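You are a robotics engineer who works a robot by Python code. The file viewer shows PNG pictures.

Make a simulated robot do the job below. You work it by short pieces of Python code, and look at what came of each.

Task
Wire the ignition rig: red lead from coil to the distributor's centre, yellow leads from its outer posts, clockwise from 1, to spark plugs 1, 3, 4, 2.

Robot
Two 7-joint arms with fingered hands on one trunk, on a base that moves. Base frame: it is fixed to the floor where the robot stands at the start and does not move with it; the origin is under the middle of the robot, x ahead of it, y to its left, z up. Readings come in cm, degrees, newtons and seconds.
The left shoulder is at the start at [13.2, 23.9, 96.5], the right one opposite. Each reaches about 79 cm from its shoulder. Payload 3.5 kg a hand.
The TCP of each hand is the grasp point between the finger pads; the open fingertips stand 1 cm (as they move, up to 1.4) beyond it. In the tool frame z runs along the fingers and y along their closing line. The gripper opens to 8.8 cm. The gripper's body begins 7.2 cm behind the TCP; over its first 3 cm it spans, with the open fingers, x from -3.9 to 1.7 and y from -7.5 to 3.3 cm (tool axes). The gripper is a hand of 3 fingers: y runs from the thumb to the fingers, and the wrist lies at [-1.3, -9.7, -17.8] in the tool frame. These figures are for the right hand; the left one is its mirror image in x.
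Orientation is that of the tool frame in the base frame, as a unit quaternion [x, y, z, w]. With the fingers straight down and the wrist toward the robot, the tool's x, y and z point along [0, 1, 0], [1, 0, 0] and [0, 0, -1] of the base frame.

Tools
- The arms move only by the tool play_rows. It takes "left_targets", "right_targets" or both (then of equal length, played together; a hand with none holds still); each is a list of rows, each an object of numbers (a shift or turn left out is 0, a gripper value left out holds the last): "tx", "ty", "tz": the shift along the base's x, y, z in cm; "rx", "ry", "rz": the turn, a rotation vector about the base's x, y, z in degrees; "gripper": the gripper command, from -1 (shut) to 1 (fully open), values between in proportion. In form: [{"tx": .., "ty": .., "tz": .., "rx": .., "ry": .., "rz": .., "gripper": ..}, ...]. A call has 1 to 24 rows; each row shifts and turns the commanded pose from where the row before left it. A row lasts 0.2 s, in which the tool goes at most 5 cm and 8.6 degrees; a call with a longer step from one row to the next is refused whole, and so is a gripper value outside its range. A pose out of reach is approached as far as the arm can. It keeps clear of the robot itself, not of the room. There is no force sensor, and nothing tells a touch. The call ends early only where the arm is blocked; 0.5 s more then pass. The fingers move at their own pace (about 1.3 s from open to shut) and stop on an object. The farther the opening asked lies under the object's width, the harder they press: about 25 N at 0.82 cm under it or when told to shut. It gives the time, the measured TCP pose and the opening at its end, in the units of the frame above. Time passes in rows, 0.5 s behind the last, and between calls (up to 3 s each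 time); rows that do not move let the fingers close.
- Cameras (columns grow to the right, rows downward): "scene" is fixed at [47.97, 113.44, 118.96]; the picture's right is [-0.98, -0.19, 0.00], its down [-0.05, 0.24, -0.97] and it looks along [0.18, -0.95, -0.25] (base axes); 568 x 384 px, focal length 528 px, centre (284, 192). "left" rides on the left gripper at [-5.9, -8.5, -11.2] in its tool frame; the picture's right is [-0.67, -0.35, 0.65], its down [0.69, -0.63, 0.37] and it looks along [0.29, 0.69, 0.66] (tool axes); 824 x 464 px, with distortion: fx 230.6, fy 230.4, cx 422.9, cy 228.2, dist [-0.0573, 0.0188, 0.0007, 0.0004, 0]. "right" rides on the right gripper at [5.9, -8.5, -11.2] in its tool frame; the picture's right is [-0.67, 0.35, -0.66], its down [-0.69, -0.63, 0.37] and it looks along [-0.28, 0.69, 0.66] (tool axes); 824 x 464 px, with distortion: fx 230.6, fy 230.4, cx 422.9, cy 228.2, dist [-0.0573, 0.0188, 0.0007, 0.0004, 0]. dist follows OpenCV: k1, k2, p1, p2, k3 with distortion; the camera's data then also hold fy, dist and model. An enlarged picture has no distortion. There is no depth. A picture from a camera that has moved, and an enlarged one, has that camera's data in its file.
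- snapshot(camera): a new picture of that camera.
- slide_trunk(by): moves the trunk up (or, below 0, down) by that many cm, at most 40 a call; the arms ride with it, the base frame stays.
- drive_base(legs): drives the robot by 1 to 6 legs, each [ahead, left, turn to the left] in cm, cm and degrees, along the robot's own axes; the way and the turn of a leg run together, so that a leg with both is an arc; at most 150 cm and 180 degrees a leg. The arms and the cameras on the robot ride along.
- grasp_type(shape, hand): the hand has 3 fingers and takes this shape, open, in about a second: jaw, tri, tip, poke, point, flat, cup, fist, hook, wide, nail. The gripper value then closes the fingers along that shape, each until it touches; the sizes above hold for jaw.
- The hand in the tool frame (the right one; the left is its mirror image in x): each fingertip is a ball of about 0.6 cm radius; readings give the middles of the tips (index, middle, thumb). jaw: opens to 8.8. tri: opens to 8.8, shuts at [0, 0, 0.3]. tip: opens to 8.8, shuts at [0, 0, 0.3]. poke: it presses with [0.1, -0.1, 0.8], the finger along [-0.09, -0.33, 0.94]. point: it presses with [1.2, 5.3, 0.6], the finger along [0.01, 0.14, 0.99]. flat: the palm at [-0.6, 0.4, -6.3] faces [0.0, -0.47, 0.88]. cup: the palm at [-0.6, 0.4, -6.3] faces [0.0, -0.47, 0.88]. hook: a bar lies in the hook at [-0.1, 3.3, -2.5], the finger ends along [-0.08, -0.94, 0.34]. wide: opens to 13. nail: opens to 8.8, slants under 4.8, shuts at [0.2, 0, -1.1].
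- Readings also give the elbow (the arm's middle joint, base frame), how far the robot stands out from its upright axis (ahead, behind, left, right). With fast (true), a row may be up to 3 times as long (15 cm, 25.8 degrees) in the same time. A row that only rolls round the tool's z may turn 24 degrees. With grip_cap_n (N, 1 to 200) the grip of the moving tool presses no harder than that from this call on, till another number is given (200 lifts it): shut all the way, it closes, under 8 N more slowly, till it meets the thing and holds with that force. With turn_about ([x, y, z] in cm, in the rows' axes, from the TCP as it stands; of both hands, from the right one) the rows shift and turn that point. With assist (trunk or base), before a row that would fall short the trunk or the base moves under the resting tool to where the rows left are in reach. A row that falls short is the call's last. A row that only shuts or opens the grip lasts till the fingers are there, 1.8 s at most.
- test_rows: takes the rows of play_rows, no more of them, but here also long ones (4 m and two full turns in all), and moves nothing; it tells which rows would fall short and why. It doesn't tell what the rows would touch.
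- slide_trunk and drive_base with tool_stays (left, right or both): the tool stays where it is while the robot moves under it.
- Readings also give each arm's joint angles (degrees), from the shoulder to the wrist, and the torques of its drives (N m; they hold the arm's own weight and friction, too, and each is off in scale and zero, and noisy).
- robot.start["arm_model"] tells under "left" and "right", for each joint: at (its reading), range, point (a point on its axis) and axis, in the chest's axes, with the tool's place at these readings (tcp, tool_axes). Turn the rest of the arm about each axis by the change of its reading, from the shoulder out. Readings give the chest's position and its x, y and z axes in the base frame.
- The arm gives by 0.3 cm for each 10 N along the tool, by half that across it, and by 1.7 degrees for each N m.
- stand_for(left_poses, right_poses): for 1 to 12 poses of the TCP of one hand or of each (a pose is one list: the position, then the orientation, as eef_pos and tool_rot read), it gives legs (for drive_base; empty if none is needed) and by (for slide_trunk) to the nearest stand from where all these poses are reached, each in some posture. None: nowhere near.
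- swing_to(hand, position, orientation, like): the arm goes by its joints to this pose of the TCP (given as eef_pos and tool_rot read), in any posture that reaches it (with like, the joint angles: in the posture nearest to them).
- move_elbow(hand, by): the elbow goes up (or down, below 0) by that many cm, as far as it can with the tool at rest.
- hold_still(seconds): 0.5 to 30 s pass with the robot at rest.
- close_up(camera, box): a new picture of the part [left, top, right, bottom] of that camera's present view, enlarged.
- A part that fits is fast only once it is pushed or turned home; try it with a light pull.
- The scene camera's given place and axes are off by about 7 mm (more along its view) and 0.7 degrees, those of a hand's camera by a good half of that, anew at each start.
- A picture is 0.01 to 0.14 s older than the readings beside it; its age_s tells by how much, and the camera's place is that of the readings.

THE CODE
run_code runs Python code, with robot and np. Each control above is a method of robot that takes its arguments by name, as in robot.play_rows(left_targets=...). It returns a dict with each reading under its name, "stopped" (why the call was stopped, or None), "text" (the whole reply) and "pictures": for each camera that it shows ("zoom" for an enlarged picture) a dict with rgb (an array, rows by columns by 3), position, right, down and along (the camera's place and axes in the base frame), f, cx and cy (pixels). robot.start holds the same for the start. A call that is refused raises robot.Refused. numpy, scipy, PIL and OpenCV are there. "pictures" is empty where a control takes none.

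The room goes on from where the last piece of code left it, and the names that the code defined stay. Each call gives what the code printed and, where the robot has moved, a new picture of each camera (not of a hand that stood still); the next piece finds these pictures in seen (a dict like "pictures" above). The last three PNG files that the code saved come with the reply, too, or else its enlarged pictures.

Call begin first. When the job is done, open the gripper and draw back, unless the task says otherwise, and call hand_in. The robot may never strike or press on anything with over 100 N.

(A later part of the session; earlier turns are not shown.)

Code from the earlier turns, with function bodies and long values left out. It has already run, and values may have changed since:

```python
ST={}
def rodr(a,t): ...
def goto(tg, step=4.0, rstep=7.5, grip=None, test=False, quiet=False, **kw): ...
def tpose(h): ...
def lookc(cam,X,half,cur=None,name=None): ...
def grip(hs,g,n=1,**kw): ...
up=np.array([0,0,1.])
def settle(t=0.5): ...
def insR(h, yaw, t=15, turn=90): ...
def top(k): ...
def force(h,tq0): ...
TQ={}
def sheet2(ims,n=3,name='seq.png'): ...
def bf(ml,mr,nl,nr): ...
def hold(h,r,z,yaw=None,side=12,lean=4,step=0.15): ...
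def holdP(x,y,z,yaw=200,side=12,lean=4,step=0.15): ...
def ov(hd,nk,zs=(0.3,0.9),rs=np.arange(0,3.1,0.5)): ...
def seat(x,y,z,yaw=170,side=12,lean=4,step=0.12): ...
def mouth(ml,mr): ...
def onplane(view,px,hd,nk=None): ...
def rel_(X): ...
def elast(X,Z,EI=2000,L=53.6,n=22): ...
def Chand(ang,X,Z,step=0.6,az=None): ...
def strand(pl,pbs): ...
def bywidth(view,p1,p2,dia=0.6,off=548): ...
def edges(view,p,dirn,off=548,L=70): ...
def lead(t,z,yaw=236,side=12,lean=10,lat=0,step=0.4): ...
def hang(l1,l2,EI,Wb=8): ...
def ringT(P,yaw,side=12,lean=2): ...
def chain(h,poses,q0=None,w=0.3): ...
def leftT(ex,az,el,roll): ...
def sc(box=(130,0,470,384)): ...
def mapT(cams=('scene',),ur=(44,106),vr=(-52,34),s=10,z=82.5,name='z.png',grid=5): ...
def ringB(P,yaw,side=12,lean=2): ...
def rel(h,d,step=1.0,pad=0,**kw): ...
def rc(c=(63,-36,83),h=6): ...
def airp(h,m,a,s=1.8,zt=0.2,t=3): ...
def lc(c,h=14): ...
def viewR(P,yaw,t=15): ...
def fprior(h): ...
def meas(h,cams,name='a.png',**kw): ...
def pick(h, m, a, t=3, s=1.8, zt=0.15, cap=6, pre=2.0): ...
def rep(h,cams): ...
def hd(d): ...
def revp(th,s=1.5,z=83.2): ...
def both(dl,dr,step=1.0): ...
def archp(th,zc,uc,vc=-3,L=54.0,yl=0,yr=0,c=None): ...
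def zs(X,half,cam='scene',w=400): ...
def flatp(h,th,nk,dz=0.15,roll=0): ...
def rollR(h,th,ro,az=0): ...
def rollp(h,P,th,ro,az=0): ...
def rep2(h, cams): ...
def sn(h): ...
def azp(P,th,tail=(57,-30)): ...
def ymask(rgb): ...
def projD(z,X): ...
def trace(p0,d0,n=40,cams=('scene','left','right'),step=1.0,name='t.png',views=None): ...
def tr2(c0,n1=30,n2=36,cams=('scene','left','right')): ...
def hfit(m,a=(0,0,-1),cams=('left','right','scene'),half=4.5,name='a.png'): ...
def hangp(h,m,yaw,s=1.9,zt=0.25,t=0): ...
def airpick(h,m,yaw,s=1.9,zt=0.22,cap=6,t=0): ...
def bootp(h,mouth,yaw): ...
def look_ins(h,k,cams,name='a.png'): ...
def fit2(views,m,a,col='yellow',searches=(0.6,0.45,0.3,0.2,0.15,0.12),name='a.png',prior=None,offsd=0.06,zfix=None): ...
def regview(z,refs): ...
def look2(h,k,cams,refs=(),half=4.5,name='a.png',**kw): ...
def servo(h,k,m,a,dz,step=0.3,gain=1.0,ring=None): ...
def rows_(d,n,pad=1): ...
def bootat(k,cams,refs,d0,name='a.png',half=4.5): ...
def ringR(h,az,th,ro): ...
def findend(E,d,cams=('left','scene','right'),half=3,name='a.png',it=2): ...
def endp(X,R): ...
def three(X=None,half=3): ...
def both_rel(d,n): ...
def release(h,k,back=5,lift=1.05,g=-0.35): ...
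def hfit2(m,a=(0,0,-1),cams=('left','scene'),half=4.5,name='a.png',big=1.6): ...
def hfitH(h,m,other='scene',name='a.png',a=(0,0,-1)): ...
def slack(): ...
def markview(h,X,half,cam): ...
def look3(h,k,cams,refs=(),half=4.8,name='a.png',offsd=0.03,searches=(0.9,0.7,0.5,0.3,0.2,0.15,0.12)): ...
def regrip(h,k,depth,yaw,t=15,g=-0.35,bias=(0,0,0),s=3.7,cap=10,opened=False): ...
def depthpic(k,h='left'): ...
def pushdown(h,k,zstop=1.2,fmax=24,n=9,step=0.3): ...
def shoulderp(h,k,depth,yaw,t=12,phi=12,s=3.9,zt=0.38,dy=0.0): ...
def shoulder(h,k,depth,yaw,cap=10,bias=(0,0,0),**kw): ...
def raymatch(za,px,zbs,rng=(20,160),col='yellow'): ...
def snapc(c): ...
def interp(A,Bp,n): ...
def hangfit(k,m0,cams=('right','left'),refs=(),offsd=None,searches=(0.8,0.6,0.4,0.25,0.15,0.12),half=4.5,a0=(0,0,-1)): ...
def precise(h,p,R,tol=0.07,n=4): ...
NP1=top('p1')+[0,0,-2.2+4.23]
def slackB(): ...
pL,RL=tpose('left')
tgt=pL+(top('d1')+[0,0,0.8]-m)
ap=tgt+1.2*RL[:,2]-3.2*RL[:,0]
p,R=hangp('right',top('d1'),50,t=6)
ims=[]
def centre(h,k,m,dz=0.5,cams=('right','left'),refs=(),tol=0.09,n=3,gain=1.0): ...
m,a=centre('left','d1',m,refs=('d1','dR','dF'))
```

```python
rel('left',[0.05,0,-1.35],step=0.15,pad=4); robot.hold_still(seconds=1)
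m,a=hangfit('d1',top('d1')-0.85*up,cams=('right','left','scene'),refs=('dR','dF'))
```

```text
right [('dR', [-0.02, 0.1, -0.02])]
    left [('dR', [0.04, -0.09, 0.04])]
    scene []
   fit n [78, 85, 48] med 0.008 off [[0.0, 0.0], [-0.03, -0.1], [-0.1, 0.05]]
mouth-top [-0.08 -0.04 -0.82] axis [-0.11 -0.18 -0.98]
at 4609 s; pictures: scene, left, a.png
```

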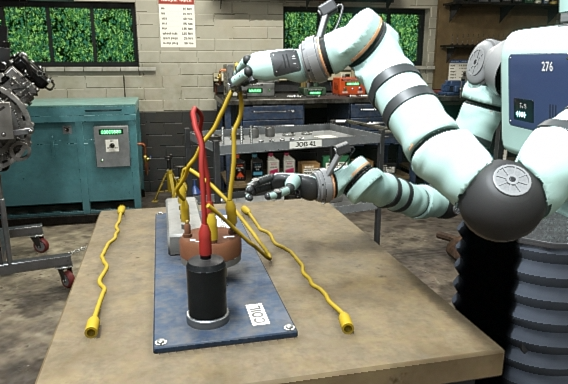

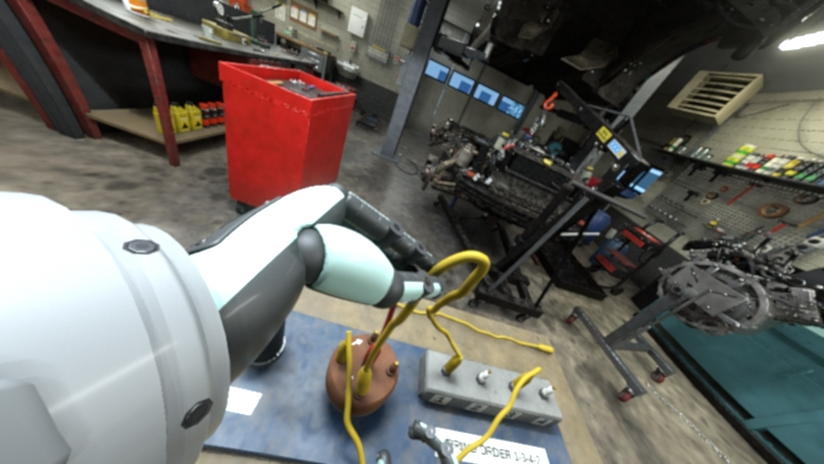

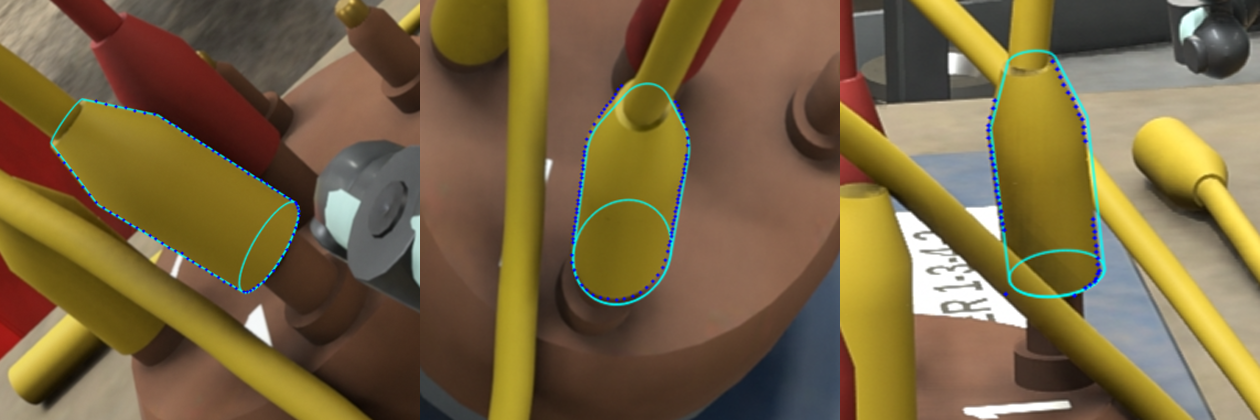

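```python
def plumb(h,k,m,a,cams=('right','left'),refs=(),n=4,gain=1.3,tol=0.045):
    for i in range(n):
        if np.hypot(a[0],a[1])<tol: break
        d=np.r_[gain*4.23*a[:2],0.6*4.23*(1+a[2])+0.05]; rel(h,d,step=0.15,pad=4); robot.hold_still(seconds=1)
        m,a=hangfit(k,top(k)-0.85*up,cams=cams,refs=refs,a0=(a[0]*0.4,a[1]*0.4,-1))
    return m,a
m,a=plumb('left','d1',m,a,refs=('dR',),n=3); slackB()
```

```text
right [('dR', [-0.02, 0.11, -0.02])]
    left [('dR', [0.0, 0.07, -0.01])]
   fit n [79, 84] med 0.007 off [[0.0, 0.0], [-0.03, -0.05]]
mouth-top [-0.12  0.05 -0.8 ] axis [-0.01 -0.05 -1.  ]
    right [('dR', [-0.01, 0.11, -0.02])]
    left [('dR', [-0.06, -0.07, -0.02])]
   fit n [77, 85] med 0.007 off [[0.0, 0.0], [-0.02, -0.07]]
mouth-top [-0.12  0.07 -0.75] axis [-0.   -0.02 -1.  ]
holder [ 76.3   0.6 115.3] apex-neck 28.8 (31 free) [[-0.55, 0.49, 0.44], [0.91, 0.41, 0.34], [-0.02, -1.13, 0.41]]
at 4615 s; pictures: scene, left, a.png
```

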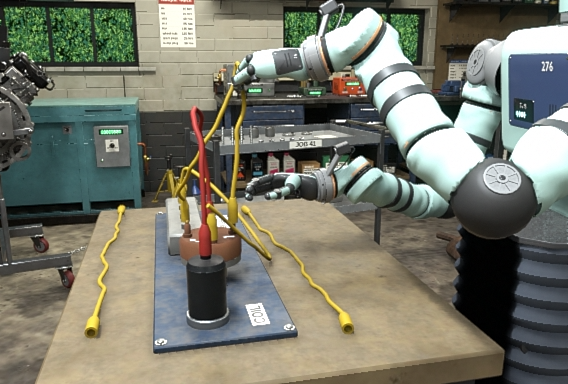

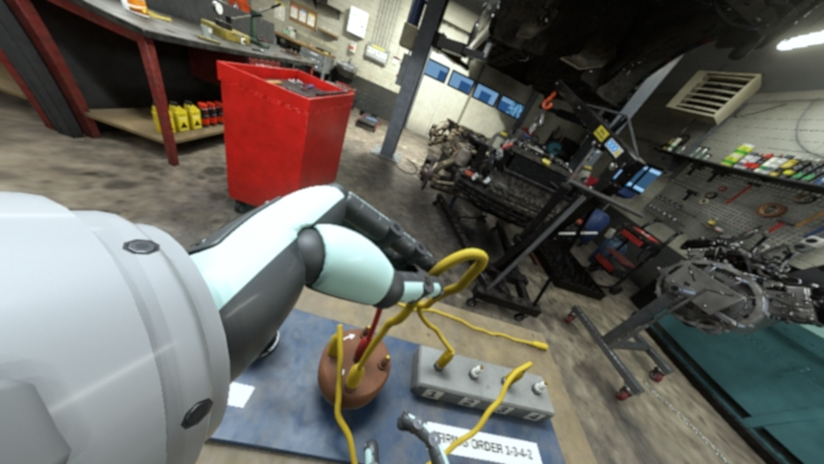

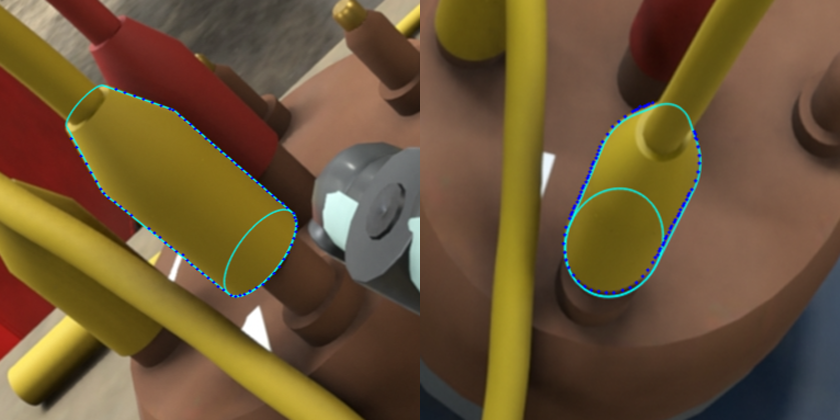

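```python
def pics(h,k,dz=1,half=3.5):
    o='left' if h=='right' else 'right'
    markview(h,top(k)+dz*up,half,h); zs(top(k)+dz*up,half,'scene'); zs(top(k)+dz*up,half,o)
def bodypinch(h,k,depth,yaw,bias=(0,0,0),t=6,s=2.1,zt=0.33):
    m=top(k)+np.array(bias)-depth*up
    p,R=hangp(h,m,yaw,s=s,zt=zt,t=t)
    goto({h:(p-3*R[:,2],R)},step=0.7,rstep=3,quiet=True); goto({h:(p-0.4*R[:,2],R)},step=0.4,rstep=3,quiet=True)
    precise(h,p,R)
    grip(h,-0.5,1,grip_cap_n=6); grip(h,-1,3); print(ST[h+'_fingertips'],np.round(tpose(h)[0]-top(k),2)); TQ[h]=np.array(ST[h+'_joint torques'])
grip('right',-0.38,2)
bodypinch('right','d1',0.78,50,bias=(-0.08,0.12,0))
ims=[]; pics('right','d1'); sheet2(ims,3)
```

```text
err [0.03 0.06 0.01]
[[0.53, 1.23, 0.37], [-0.94, 1.32, 0.25], [0.07, -1.21, 0.19]] [-0.3  -0.04  1.38]
at 4624 s; pictures: scene, right, seq.png
```

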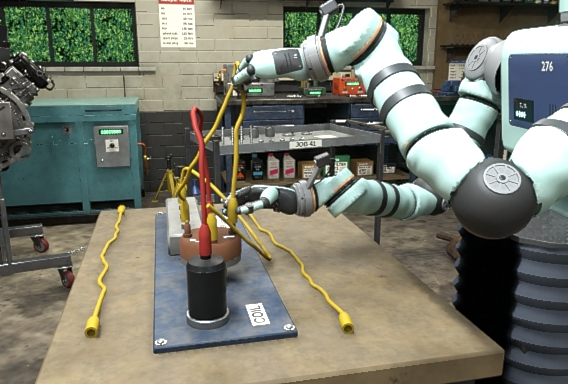

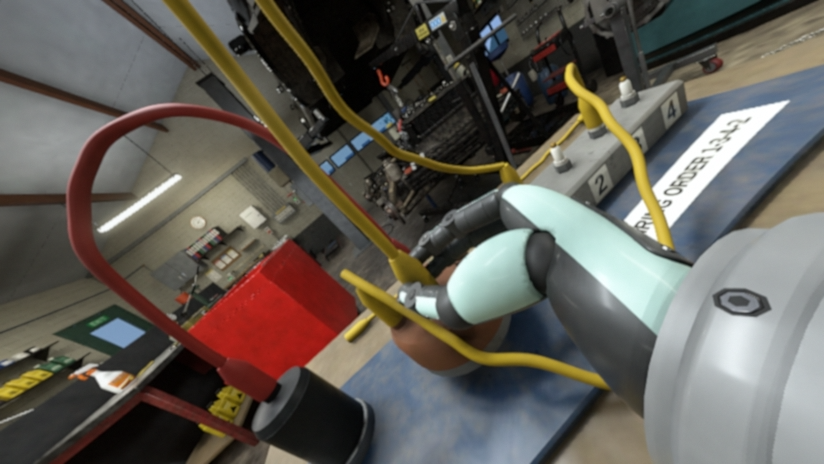

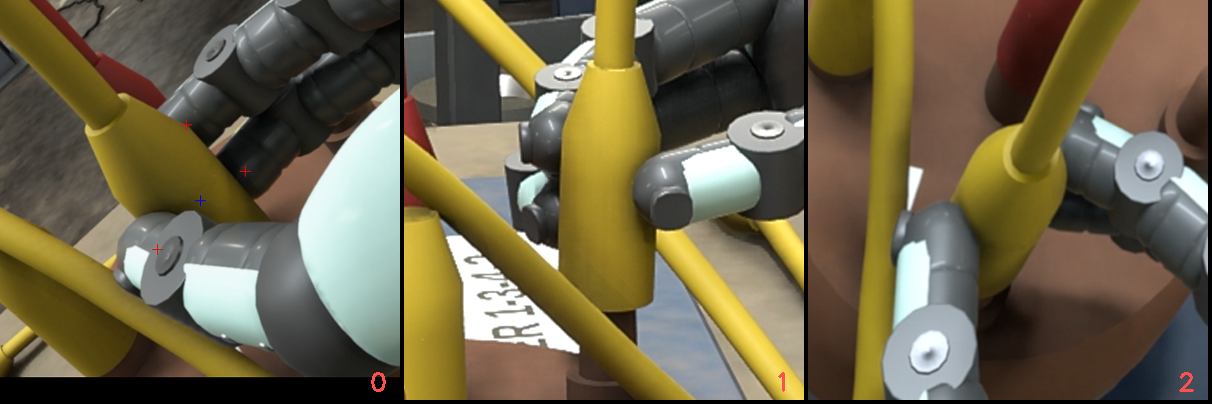

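```python
def slide(h,k,n=7,fmax=8,zmin=0.3,hold=True):
    o='left' if h=='right' else 'right'; p0=tpose(h)[0]
    for i in range(n):
        if hold and i in (0,3): rel(o,[0,0,-0.4],step=0.2)
        e=(p0-tpose(h)[0]); e=np.where(np.abs(e)>0.08,0.4*e,0)
        rel(h,[e[0],e[1],-0.2],step=0.12,pad=1); F=force(h,TQ[h]); d=tpose(h)[0]-top(k); print(np.round(d,2),np.round(F,1),ST[h+'_fingertips'])
        if F[2]<-fmax or d[2]<zmin: break
slide('right','d1',zmin=0.4)
ims=[]; pics('right','d1'); sheet2(ims,3)
```

```text
[-0.41 -0.08  1.12] [-0.9  0.9 -1.2] [[0.44, 1.14, 0.28], [-0.94, 1.32, 0.25], [0.07, -1.21, 0.19]]
[-0.48  0.03  1.02] [ 0.3  1.  -3.1] [[0.44, 1.14, 0.28], [-0.87, 1.41, 0.3], [0.07, -1.21, 0.19]]
[-0.32  0.05  0.9 ] [-1.9  1.9 -6. ] [[0.44, 1.14, 0.28], [-0.9, 1.4, 0.34], [0.07, -1.21, 0.19]]
[-0.29 -0.1   0.72] [-1.3  0.2 -2.9] [[0.44, 1.14, 0.28], [-0.9, 1.4, 0.34], [0.07, -1.21, 0.19]]
[-0.15 -0.12  0.57] [-1.6  1.  -4.5] [[0.44, 1.14, 0.28], [-0.9, 1.4, 0.34], [0.06, -1.36, 0.16]]
[-0.28 -0.11  0.45] [-2.9  1.5 -6.6] [[0.44, 1.14, 0.28], [-0.9, 1.4, 0.34], [0.06, -1.36, 0.16]]
[-0.26 -0.04  0.24] [-4.3  1.8 -7.5] [[0.44, 1.14, 0.28], [-0.9, 1.4, 0.34], [0.06, -1.36, 0.16]]
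at 4630 s; pictures: scene, right, left, seq.png
```

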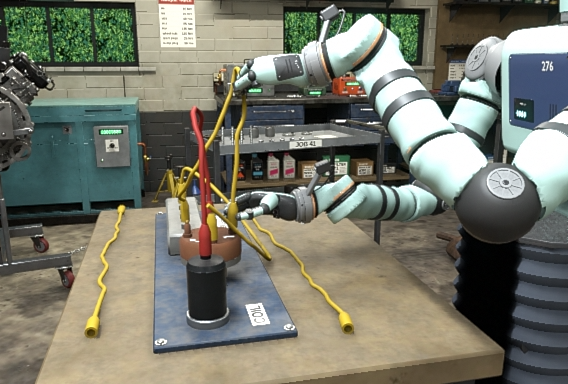

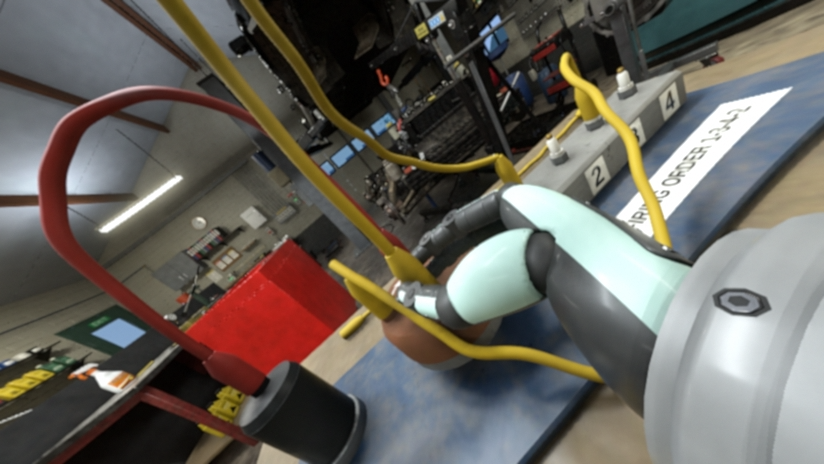

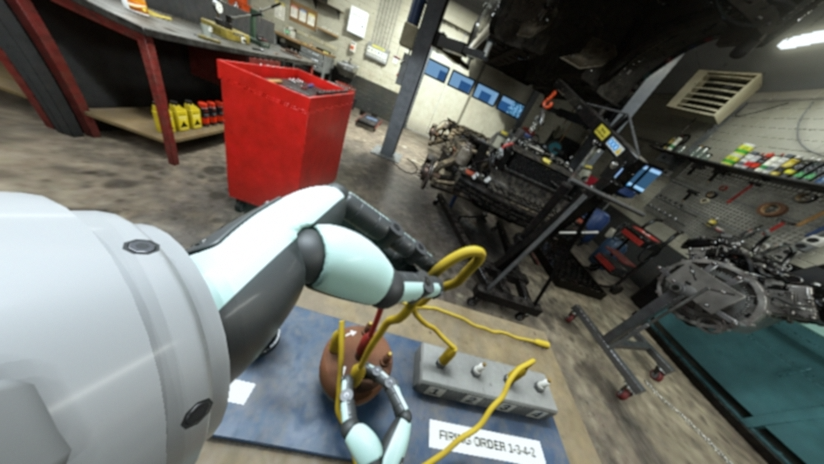

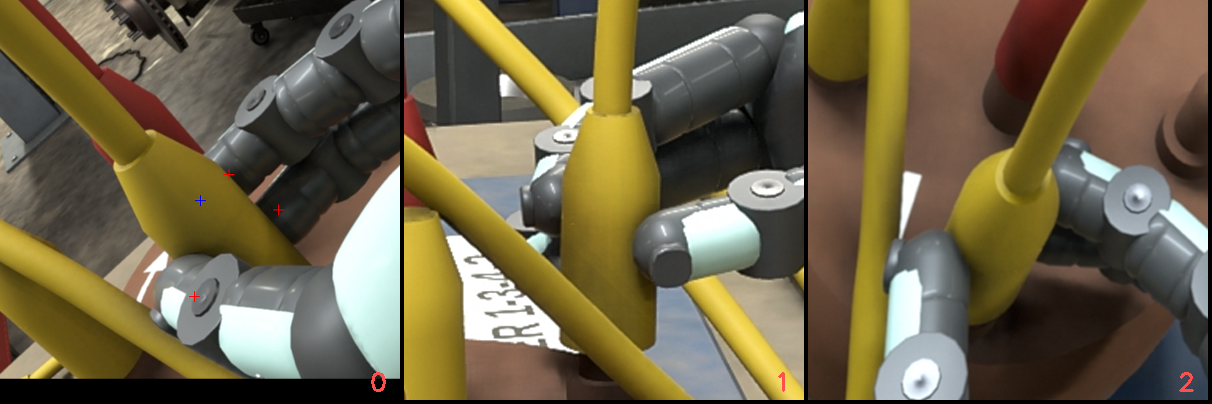

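```python
def shoulder2(h,k,depth,yaw,bias=(0,0,0),zt=0.3):
    rel(h,[0,0,0.45],step=0.2,pad=1); grip(h,-0.6,2); grip(h,-0.42,2)
    p,R=shoulderp(h,k,depth,yaw,zt=zt); precise(h,p+np.array(bias),R,tol=0.08)
    grip(h,-0.55,1,grip_cap_n=10); grip(h,-1,3); print(np.round(tpose(h)[0]-top(k),2),ST[h+'_fingertips']); TQ[h]=np.array(ST[h+'_joint torques'])
shoulder2('right','d1',1.6,50,bias=(-0.04,0.1,0))
ims=[]; pics('right','d1')
tp=np.array(ST['right_fingertips'])
if tp[0,1]-tp[2,1]>1.45:
    rel('left',[0,0,-0.6],step=0.2)
    pushdown('right','d1',zstop=1.2,fmax=19,n=7)
    pics('right','d1')
sheet2(ims,3)
```

```text
err [0.01 0.07 0.  ]
[-0.32 -0.03  2.17] [[0.48, 0.99, 0.36], [-0.99, 1.64, 0.36], [0.02, -0.75, 0.23]]
[-0.35 -0.    2.1 ] [-1.1  0.2 -4.9] [[0.48, 0.99, 0.36], [-0.99, 1.64, 0.36], [0.02, -0.75, 0.23]]
[-0.23 -0.08  1.93] [-1.7 -0.2 -8.6] [[0.48, 0.99, 0.36], [-0.99, 1.64, 0.36], [0.02, -0.81, 0.23]]
[-0.27  0.01  1.84] [ -2.6   0.9 -12.5] [[0.48, 0.99, 0.36], [-0.99, 1.64, 0.36], [0.3, -0.87, 0.21]]
[-0.23 -0.07  1.4 ] [ -4.5   0.5 -10.2] [[0.48, 0.99, 0.36], [-0.99, 1.64, 0.36], [0.22, -0.84, 0.19]]
[-0.28 -0.05  1.22] [ -7.5  -0.1 -14.3] [[0.48, 0.99, 0.36], [-0.99, 1.64, 0.36], [0.22, -0.84, 0.19]]
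[-0.32 -0.04  1.12] [ -5.9   1.3 -18.6] [[0.62, 1.15, 0.32], [-0.99, 1.64, 0.36], [0.38, -0.86, 0.13]]
at 4646 s; pictures: scene, right, left, seq.png
```

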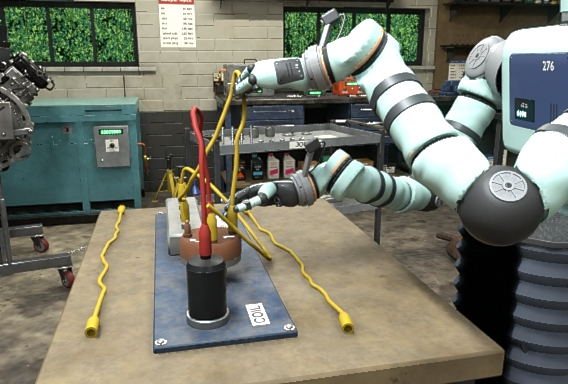

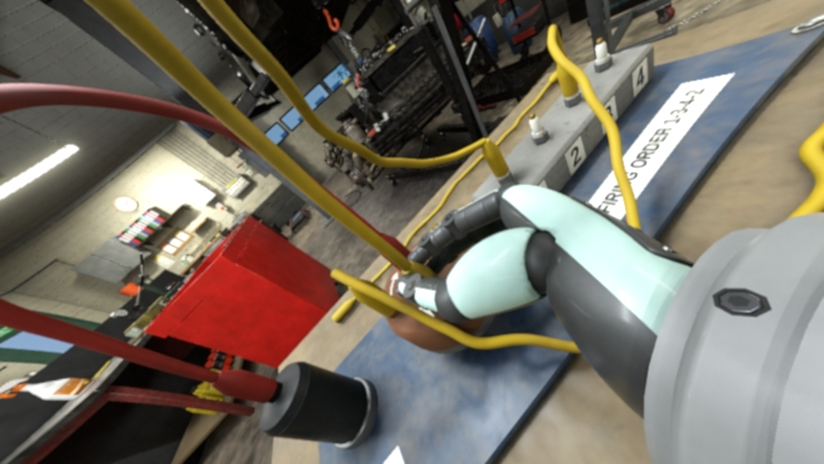

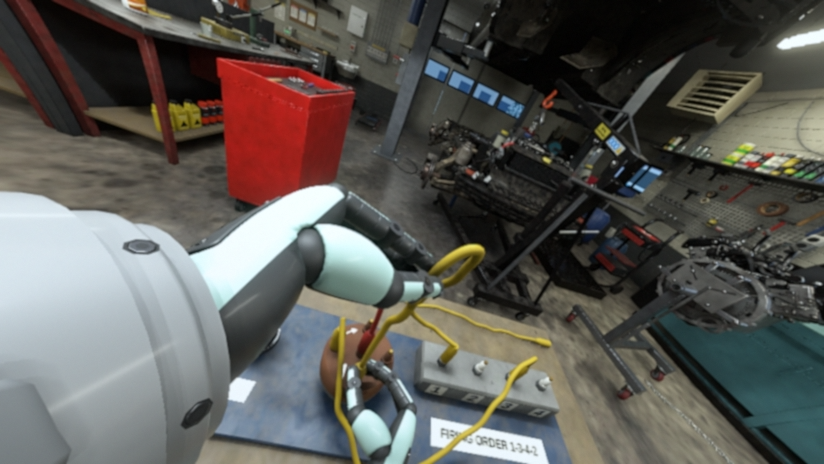

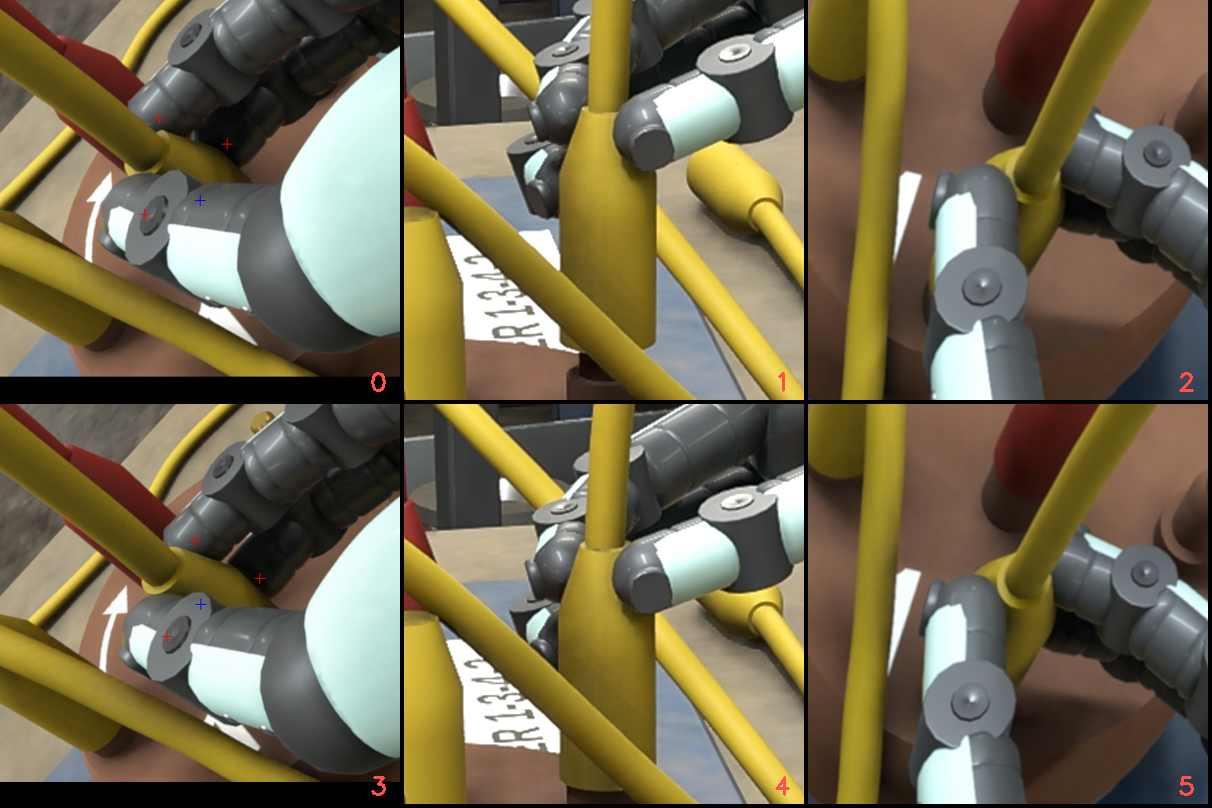

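```python
def unhand(h,k,back=5,lift=1.35):
    for i in range(3):
        rel(h,[0,0,lift/3],step=0.25,pad=1)
    print(np.round(tpose(h)[0]-top(k),2),np.round(force(h,TQ[h]),1))
    grip(h,-0.55,1); grip(h,-0.38,2)
    p,R=tpose(h); goto({h:(p-back*R[:,2]*[1,1,0],R)},step=1,quiet=True); settle()
unhand('right','d1',back=7)
m,a=hangfit('d1',top('d1')-2.2*up,cams=('right','left'),refs=('dR',))
goto({'right':(np.array([66.,-14,100]),insR('right',50,10))},step=1.5,quiet=True); settle()
ims=[]; zs([81,-6,103],15,'scene'); zs([81,-6,102],13,'right'); zs([81,-6,98],10,'left'); sheet2(ims,3); slackB()
```

```text
[-0.29  0.03  1.49] [-2.9 -1.7  5.5]
    right []
    left [('dR', [-0.08, -0.13, -0.01])]
   fit n [78, 85] med 0.006 off [[-0.0, 0.0], [0.07, 0.01]]
mouth-top [ 0.01  0.08 -2.22] axis [ 0.  0. -1.]
holder [ 76.2   0.7 113.8] apex-neck 27.6 (31 free) [[-0.55, 0.49, 0.44], [0.91, 0.41, 0.34], [-0.02, -1.13, 0.41]]
at 4656 s; pictures: scene, right, a.png, seq.png
```

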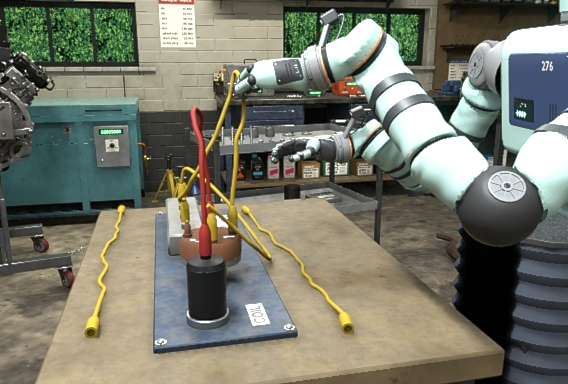

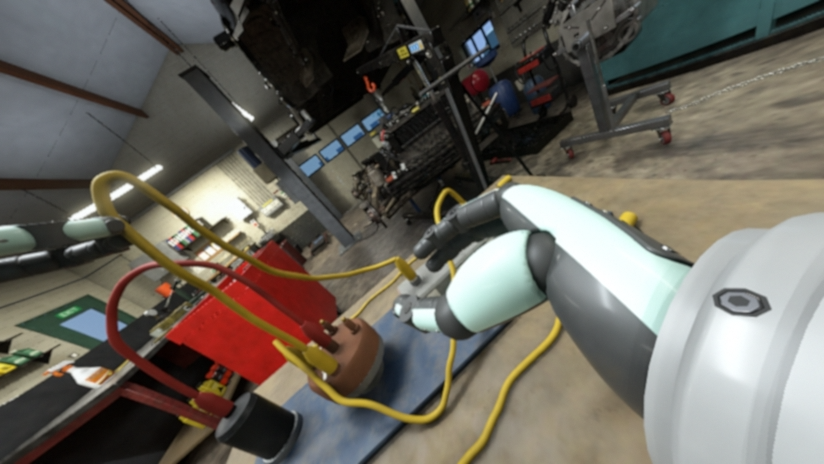

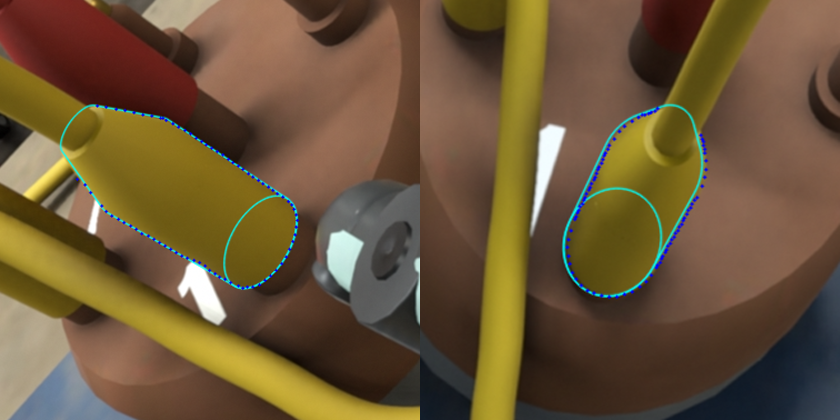

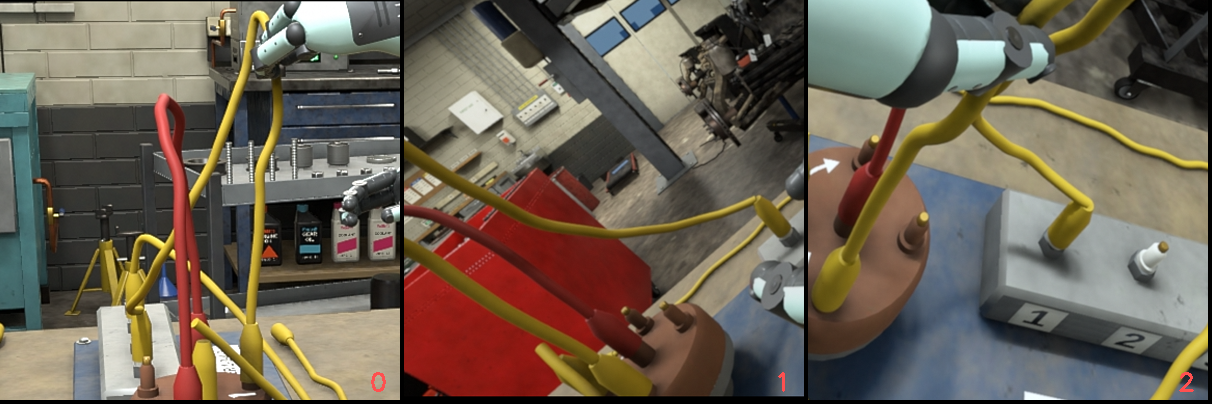

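```python
goto({'right':(np.array([60.,-24,102]),insR('right',50,10))},step=2,quiet=True)
ND1=top('d1')+[0,0,2.03]
ims=[]
for P,yaw,t in [([74.5,-4,113.3],30,10),([70.5,-7,110.8],35,0)]:
    goto({'left':(np.array(P),insR('left',yaw,t))},step=0.5,rstep=2,quiet=True); robot.hold_still(seconds=1); slackB(); print(np.linalg.norm(tpose('left')[0]-ND1))
    zs([79,-6,103],15,'scene'); zs([79,-6,102],13,'right'); zs([81,-6,98],10,'left')
sheet2(ims,3)
```

```text
holder [ 74.6  -3.9 113.2] apex-neck 26.5 (31 free) [[-0.55, 0.49, 0.44], [0.84, 0.48, 0.44], [-0.02, -1.13, 0.41]]
19.09643740554575
holder [ 70.6  -6.9 110.5] apex-neck 25.8 (31 free) [[-0.56, 0.4, 0.45], [0.92, 0.68, 0.4], [0.1, -1.11, 0.48]]
18.938991062577013
at 4665 s; pictures: scene, right, left, seq.png
```

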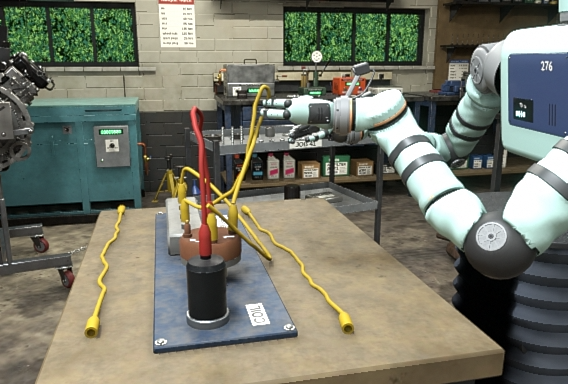

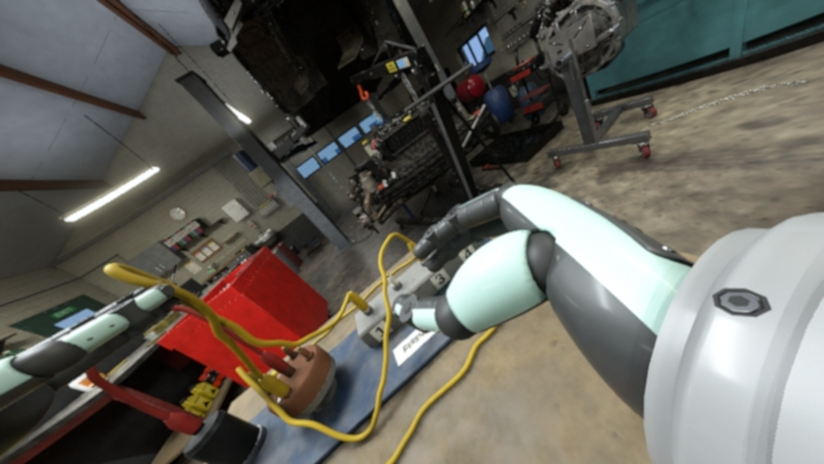

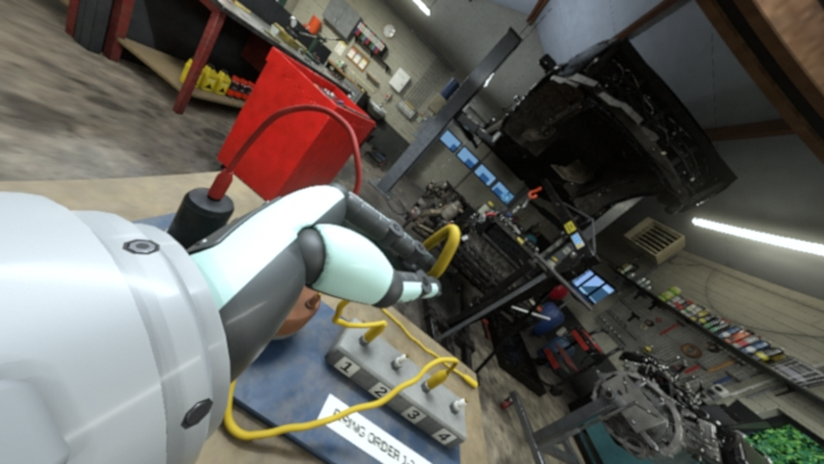

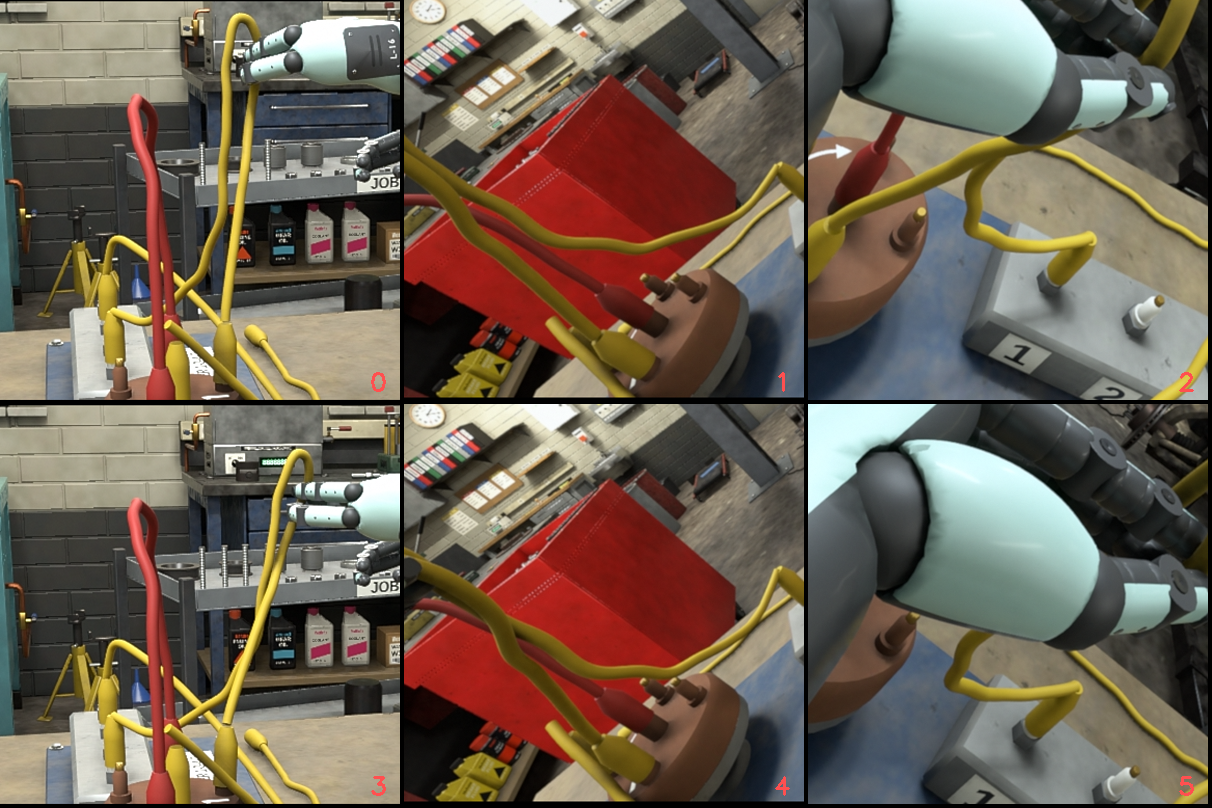

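```python
R=insR('left',35,0); zt_=R[:,2]
def rollz(R,ang):
    for s in (1,-1):
        Q=rodr(R[:,2],s*np.radians(ang))@R
        if Q[0,0]>0: return Q
ims=[]
for P,ang in [([66,-3,107.5],20),([63,-3,103],35)]:
    goto({'left':(np.array(P,float),rollz(R,ang))},step=0.5,rstep=2); slackB(); print(np.linalg.norm(tpose('left')[0]-ND1))
zs([76,-6,98],15,'scene'); zs([76,-6,98],13,'right'); sn('left')
sheet2(ims,3)
```

```text
left at [ 65.83  -3.11 107.82] err [-0.17 -0.11  0.32] rot err 0.66 q [ 32.  14. -45. 118. -33. -64. 151.] elb [41. 31. 91.] w 0.0
holder [ 65.8  -3.1 107.8] apex-neck 28.1 (31 free) [[-0.5, 0.57, 0.4], [0.88, 0.63, 0.38], [0.03, -0.99, 0.43]]
18.266758826841762
left at [ 63.03  -3.19 103.11] err [ 0.03 -0.19  0.11] rot err 0.22 q [ 26.  17. -51. 113. -59. -55. 158.] elb [38. 34. 90.] w 0.0
holder [ 63.   -3.2 103.1] apex-neck 27.8 (31 free) [[-0.5, 0.57, 0.4], [0.9, 0.55, 0.31], [0.03, -0.99, 0.43]]
17.715316175802165
at 4671 s; pictures: scene, left, seq.png
```

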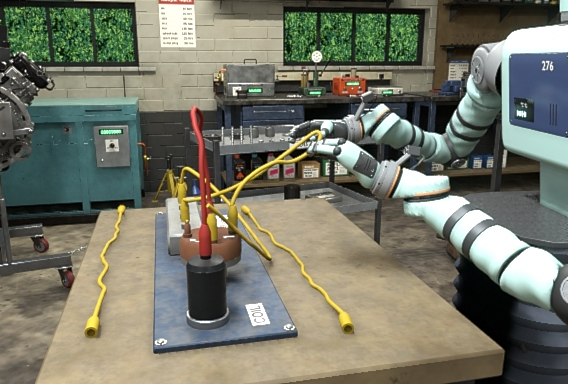

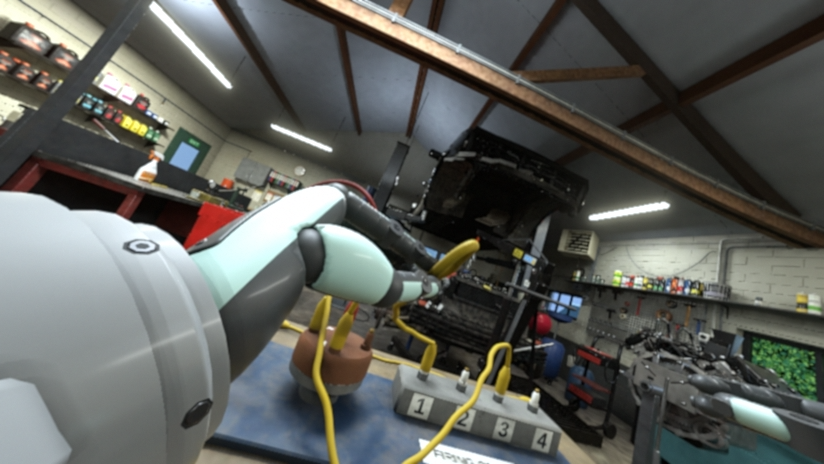

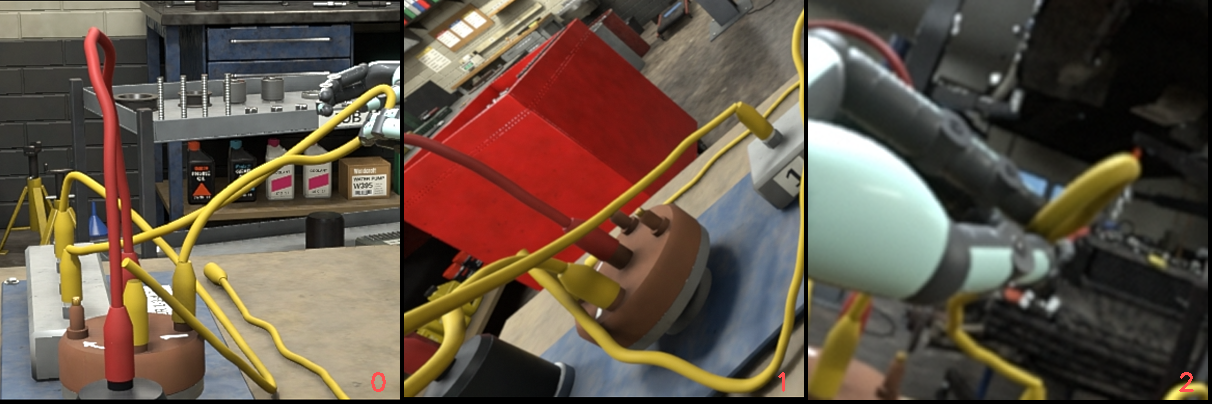

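```python
robot.hold_still(seconds=3)
ims=[]
for g in (-0.88,-0.7,-0.4): grip('left',g,2)
zs([76,-6,98],15,'scene'); sn('left')
p,R=tpose('left'); goto({'left':(p-3*R[:,2]+[-1,0,1.5],R)},step=0.5,quiet=True); robot.hold_still(seconds=1)
zs([76,-6,98],15,'scene'); sn('left');  zs([76,-6,98],13,'right'); zs([76,-6,98],13,'left')
sheet2(ims,3)
```

```text
at 4681 s; pictures: scene, left, seq.png
```

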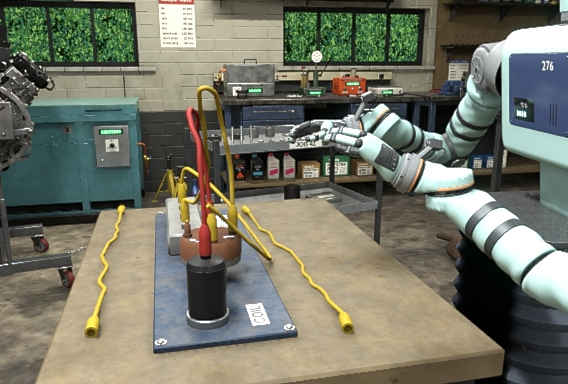

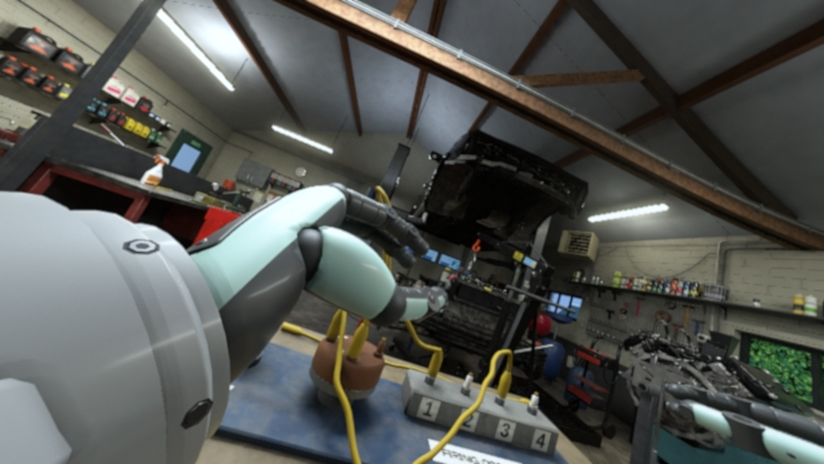

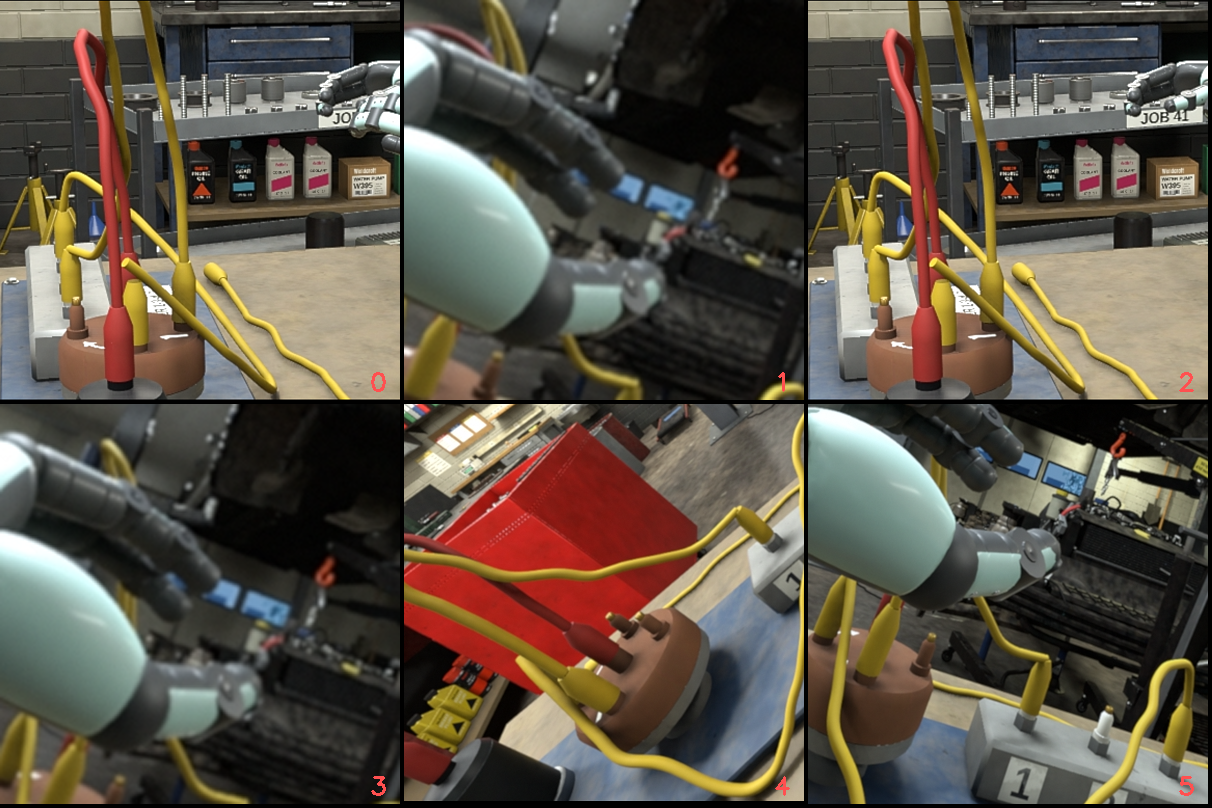

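```python
goto({'left':(np.array([64.,8,112]),insR('left',45,5))},step=2,rstep=5)
goto({'right':(np.array([64.,-20,104]),insR('right',35,0))},step=2,quiet=True); settle()
vs=[lookc(c,np.array([80,0,106.]),13) for c in ('scene','left','right')]
tb=np.array(trace(ND1+[0,0,0.5],up,n=50,views=vs)); print(np.round(tb[::2],1))
```

```text
left at [ 64.13   7.88 111.92] err [ 0.13 -0.12 -0.08] rot err 0.24 q [ 24.   2. -28. 140.  -5. -92. 137.] elb [36. 27. 89.] w 2.62
[[ 78.3   0.8  95.5]
 [ 78.1   0.6  97.5]
 [ 78.1   0.6  99.5]
 [ 78.3   0.8 101.5]
 [ 78.6   1.  103.4]
 [ 79.    1.7 105.3]
 [ 79.5   2.1 107.2]
 [ 79.8   2.1 109.1]
 [ 80.1   3.1 110.8]
 [ 80.5   4.4 112.2]
 [ 81.    5.9 113.4]
 [ 82.5   6.7 114.3]
 [ 83.9   8.  114.4]
 [ 85.4   9.3 114.7]
 [ 86.9  10.7 114.8]
 [ 88.4  11.9 114.9]
 [ 89.9  13.3 115. ]
 [ 91.4  14.6 115.1]
 [ 92.8  16.  115.1]
 [ 94.2  17.4 115.3]
 [ 95.8  18.4 114.9]
 [ 97.2  19.7 115.1]
 [ 98.6  21.1 115.3]
 [100.1  22.5 115.4]
 [101.6  23.9 115.6]
 [103.   25.3 115.8]]
at 4685 s; pictures: scene, right, left, t.png
```

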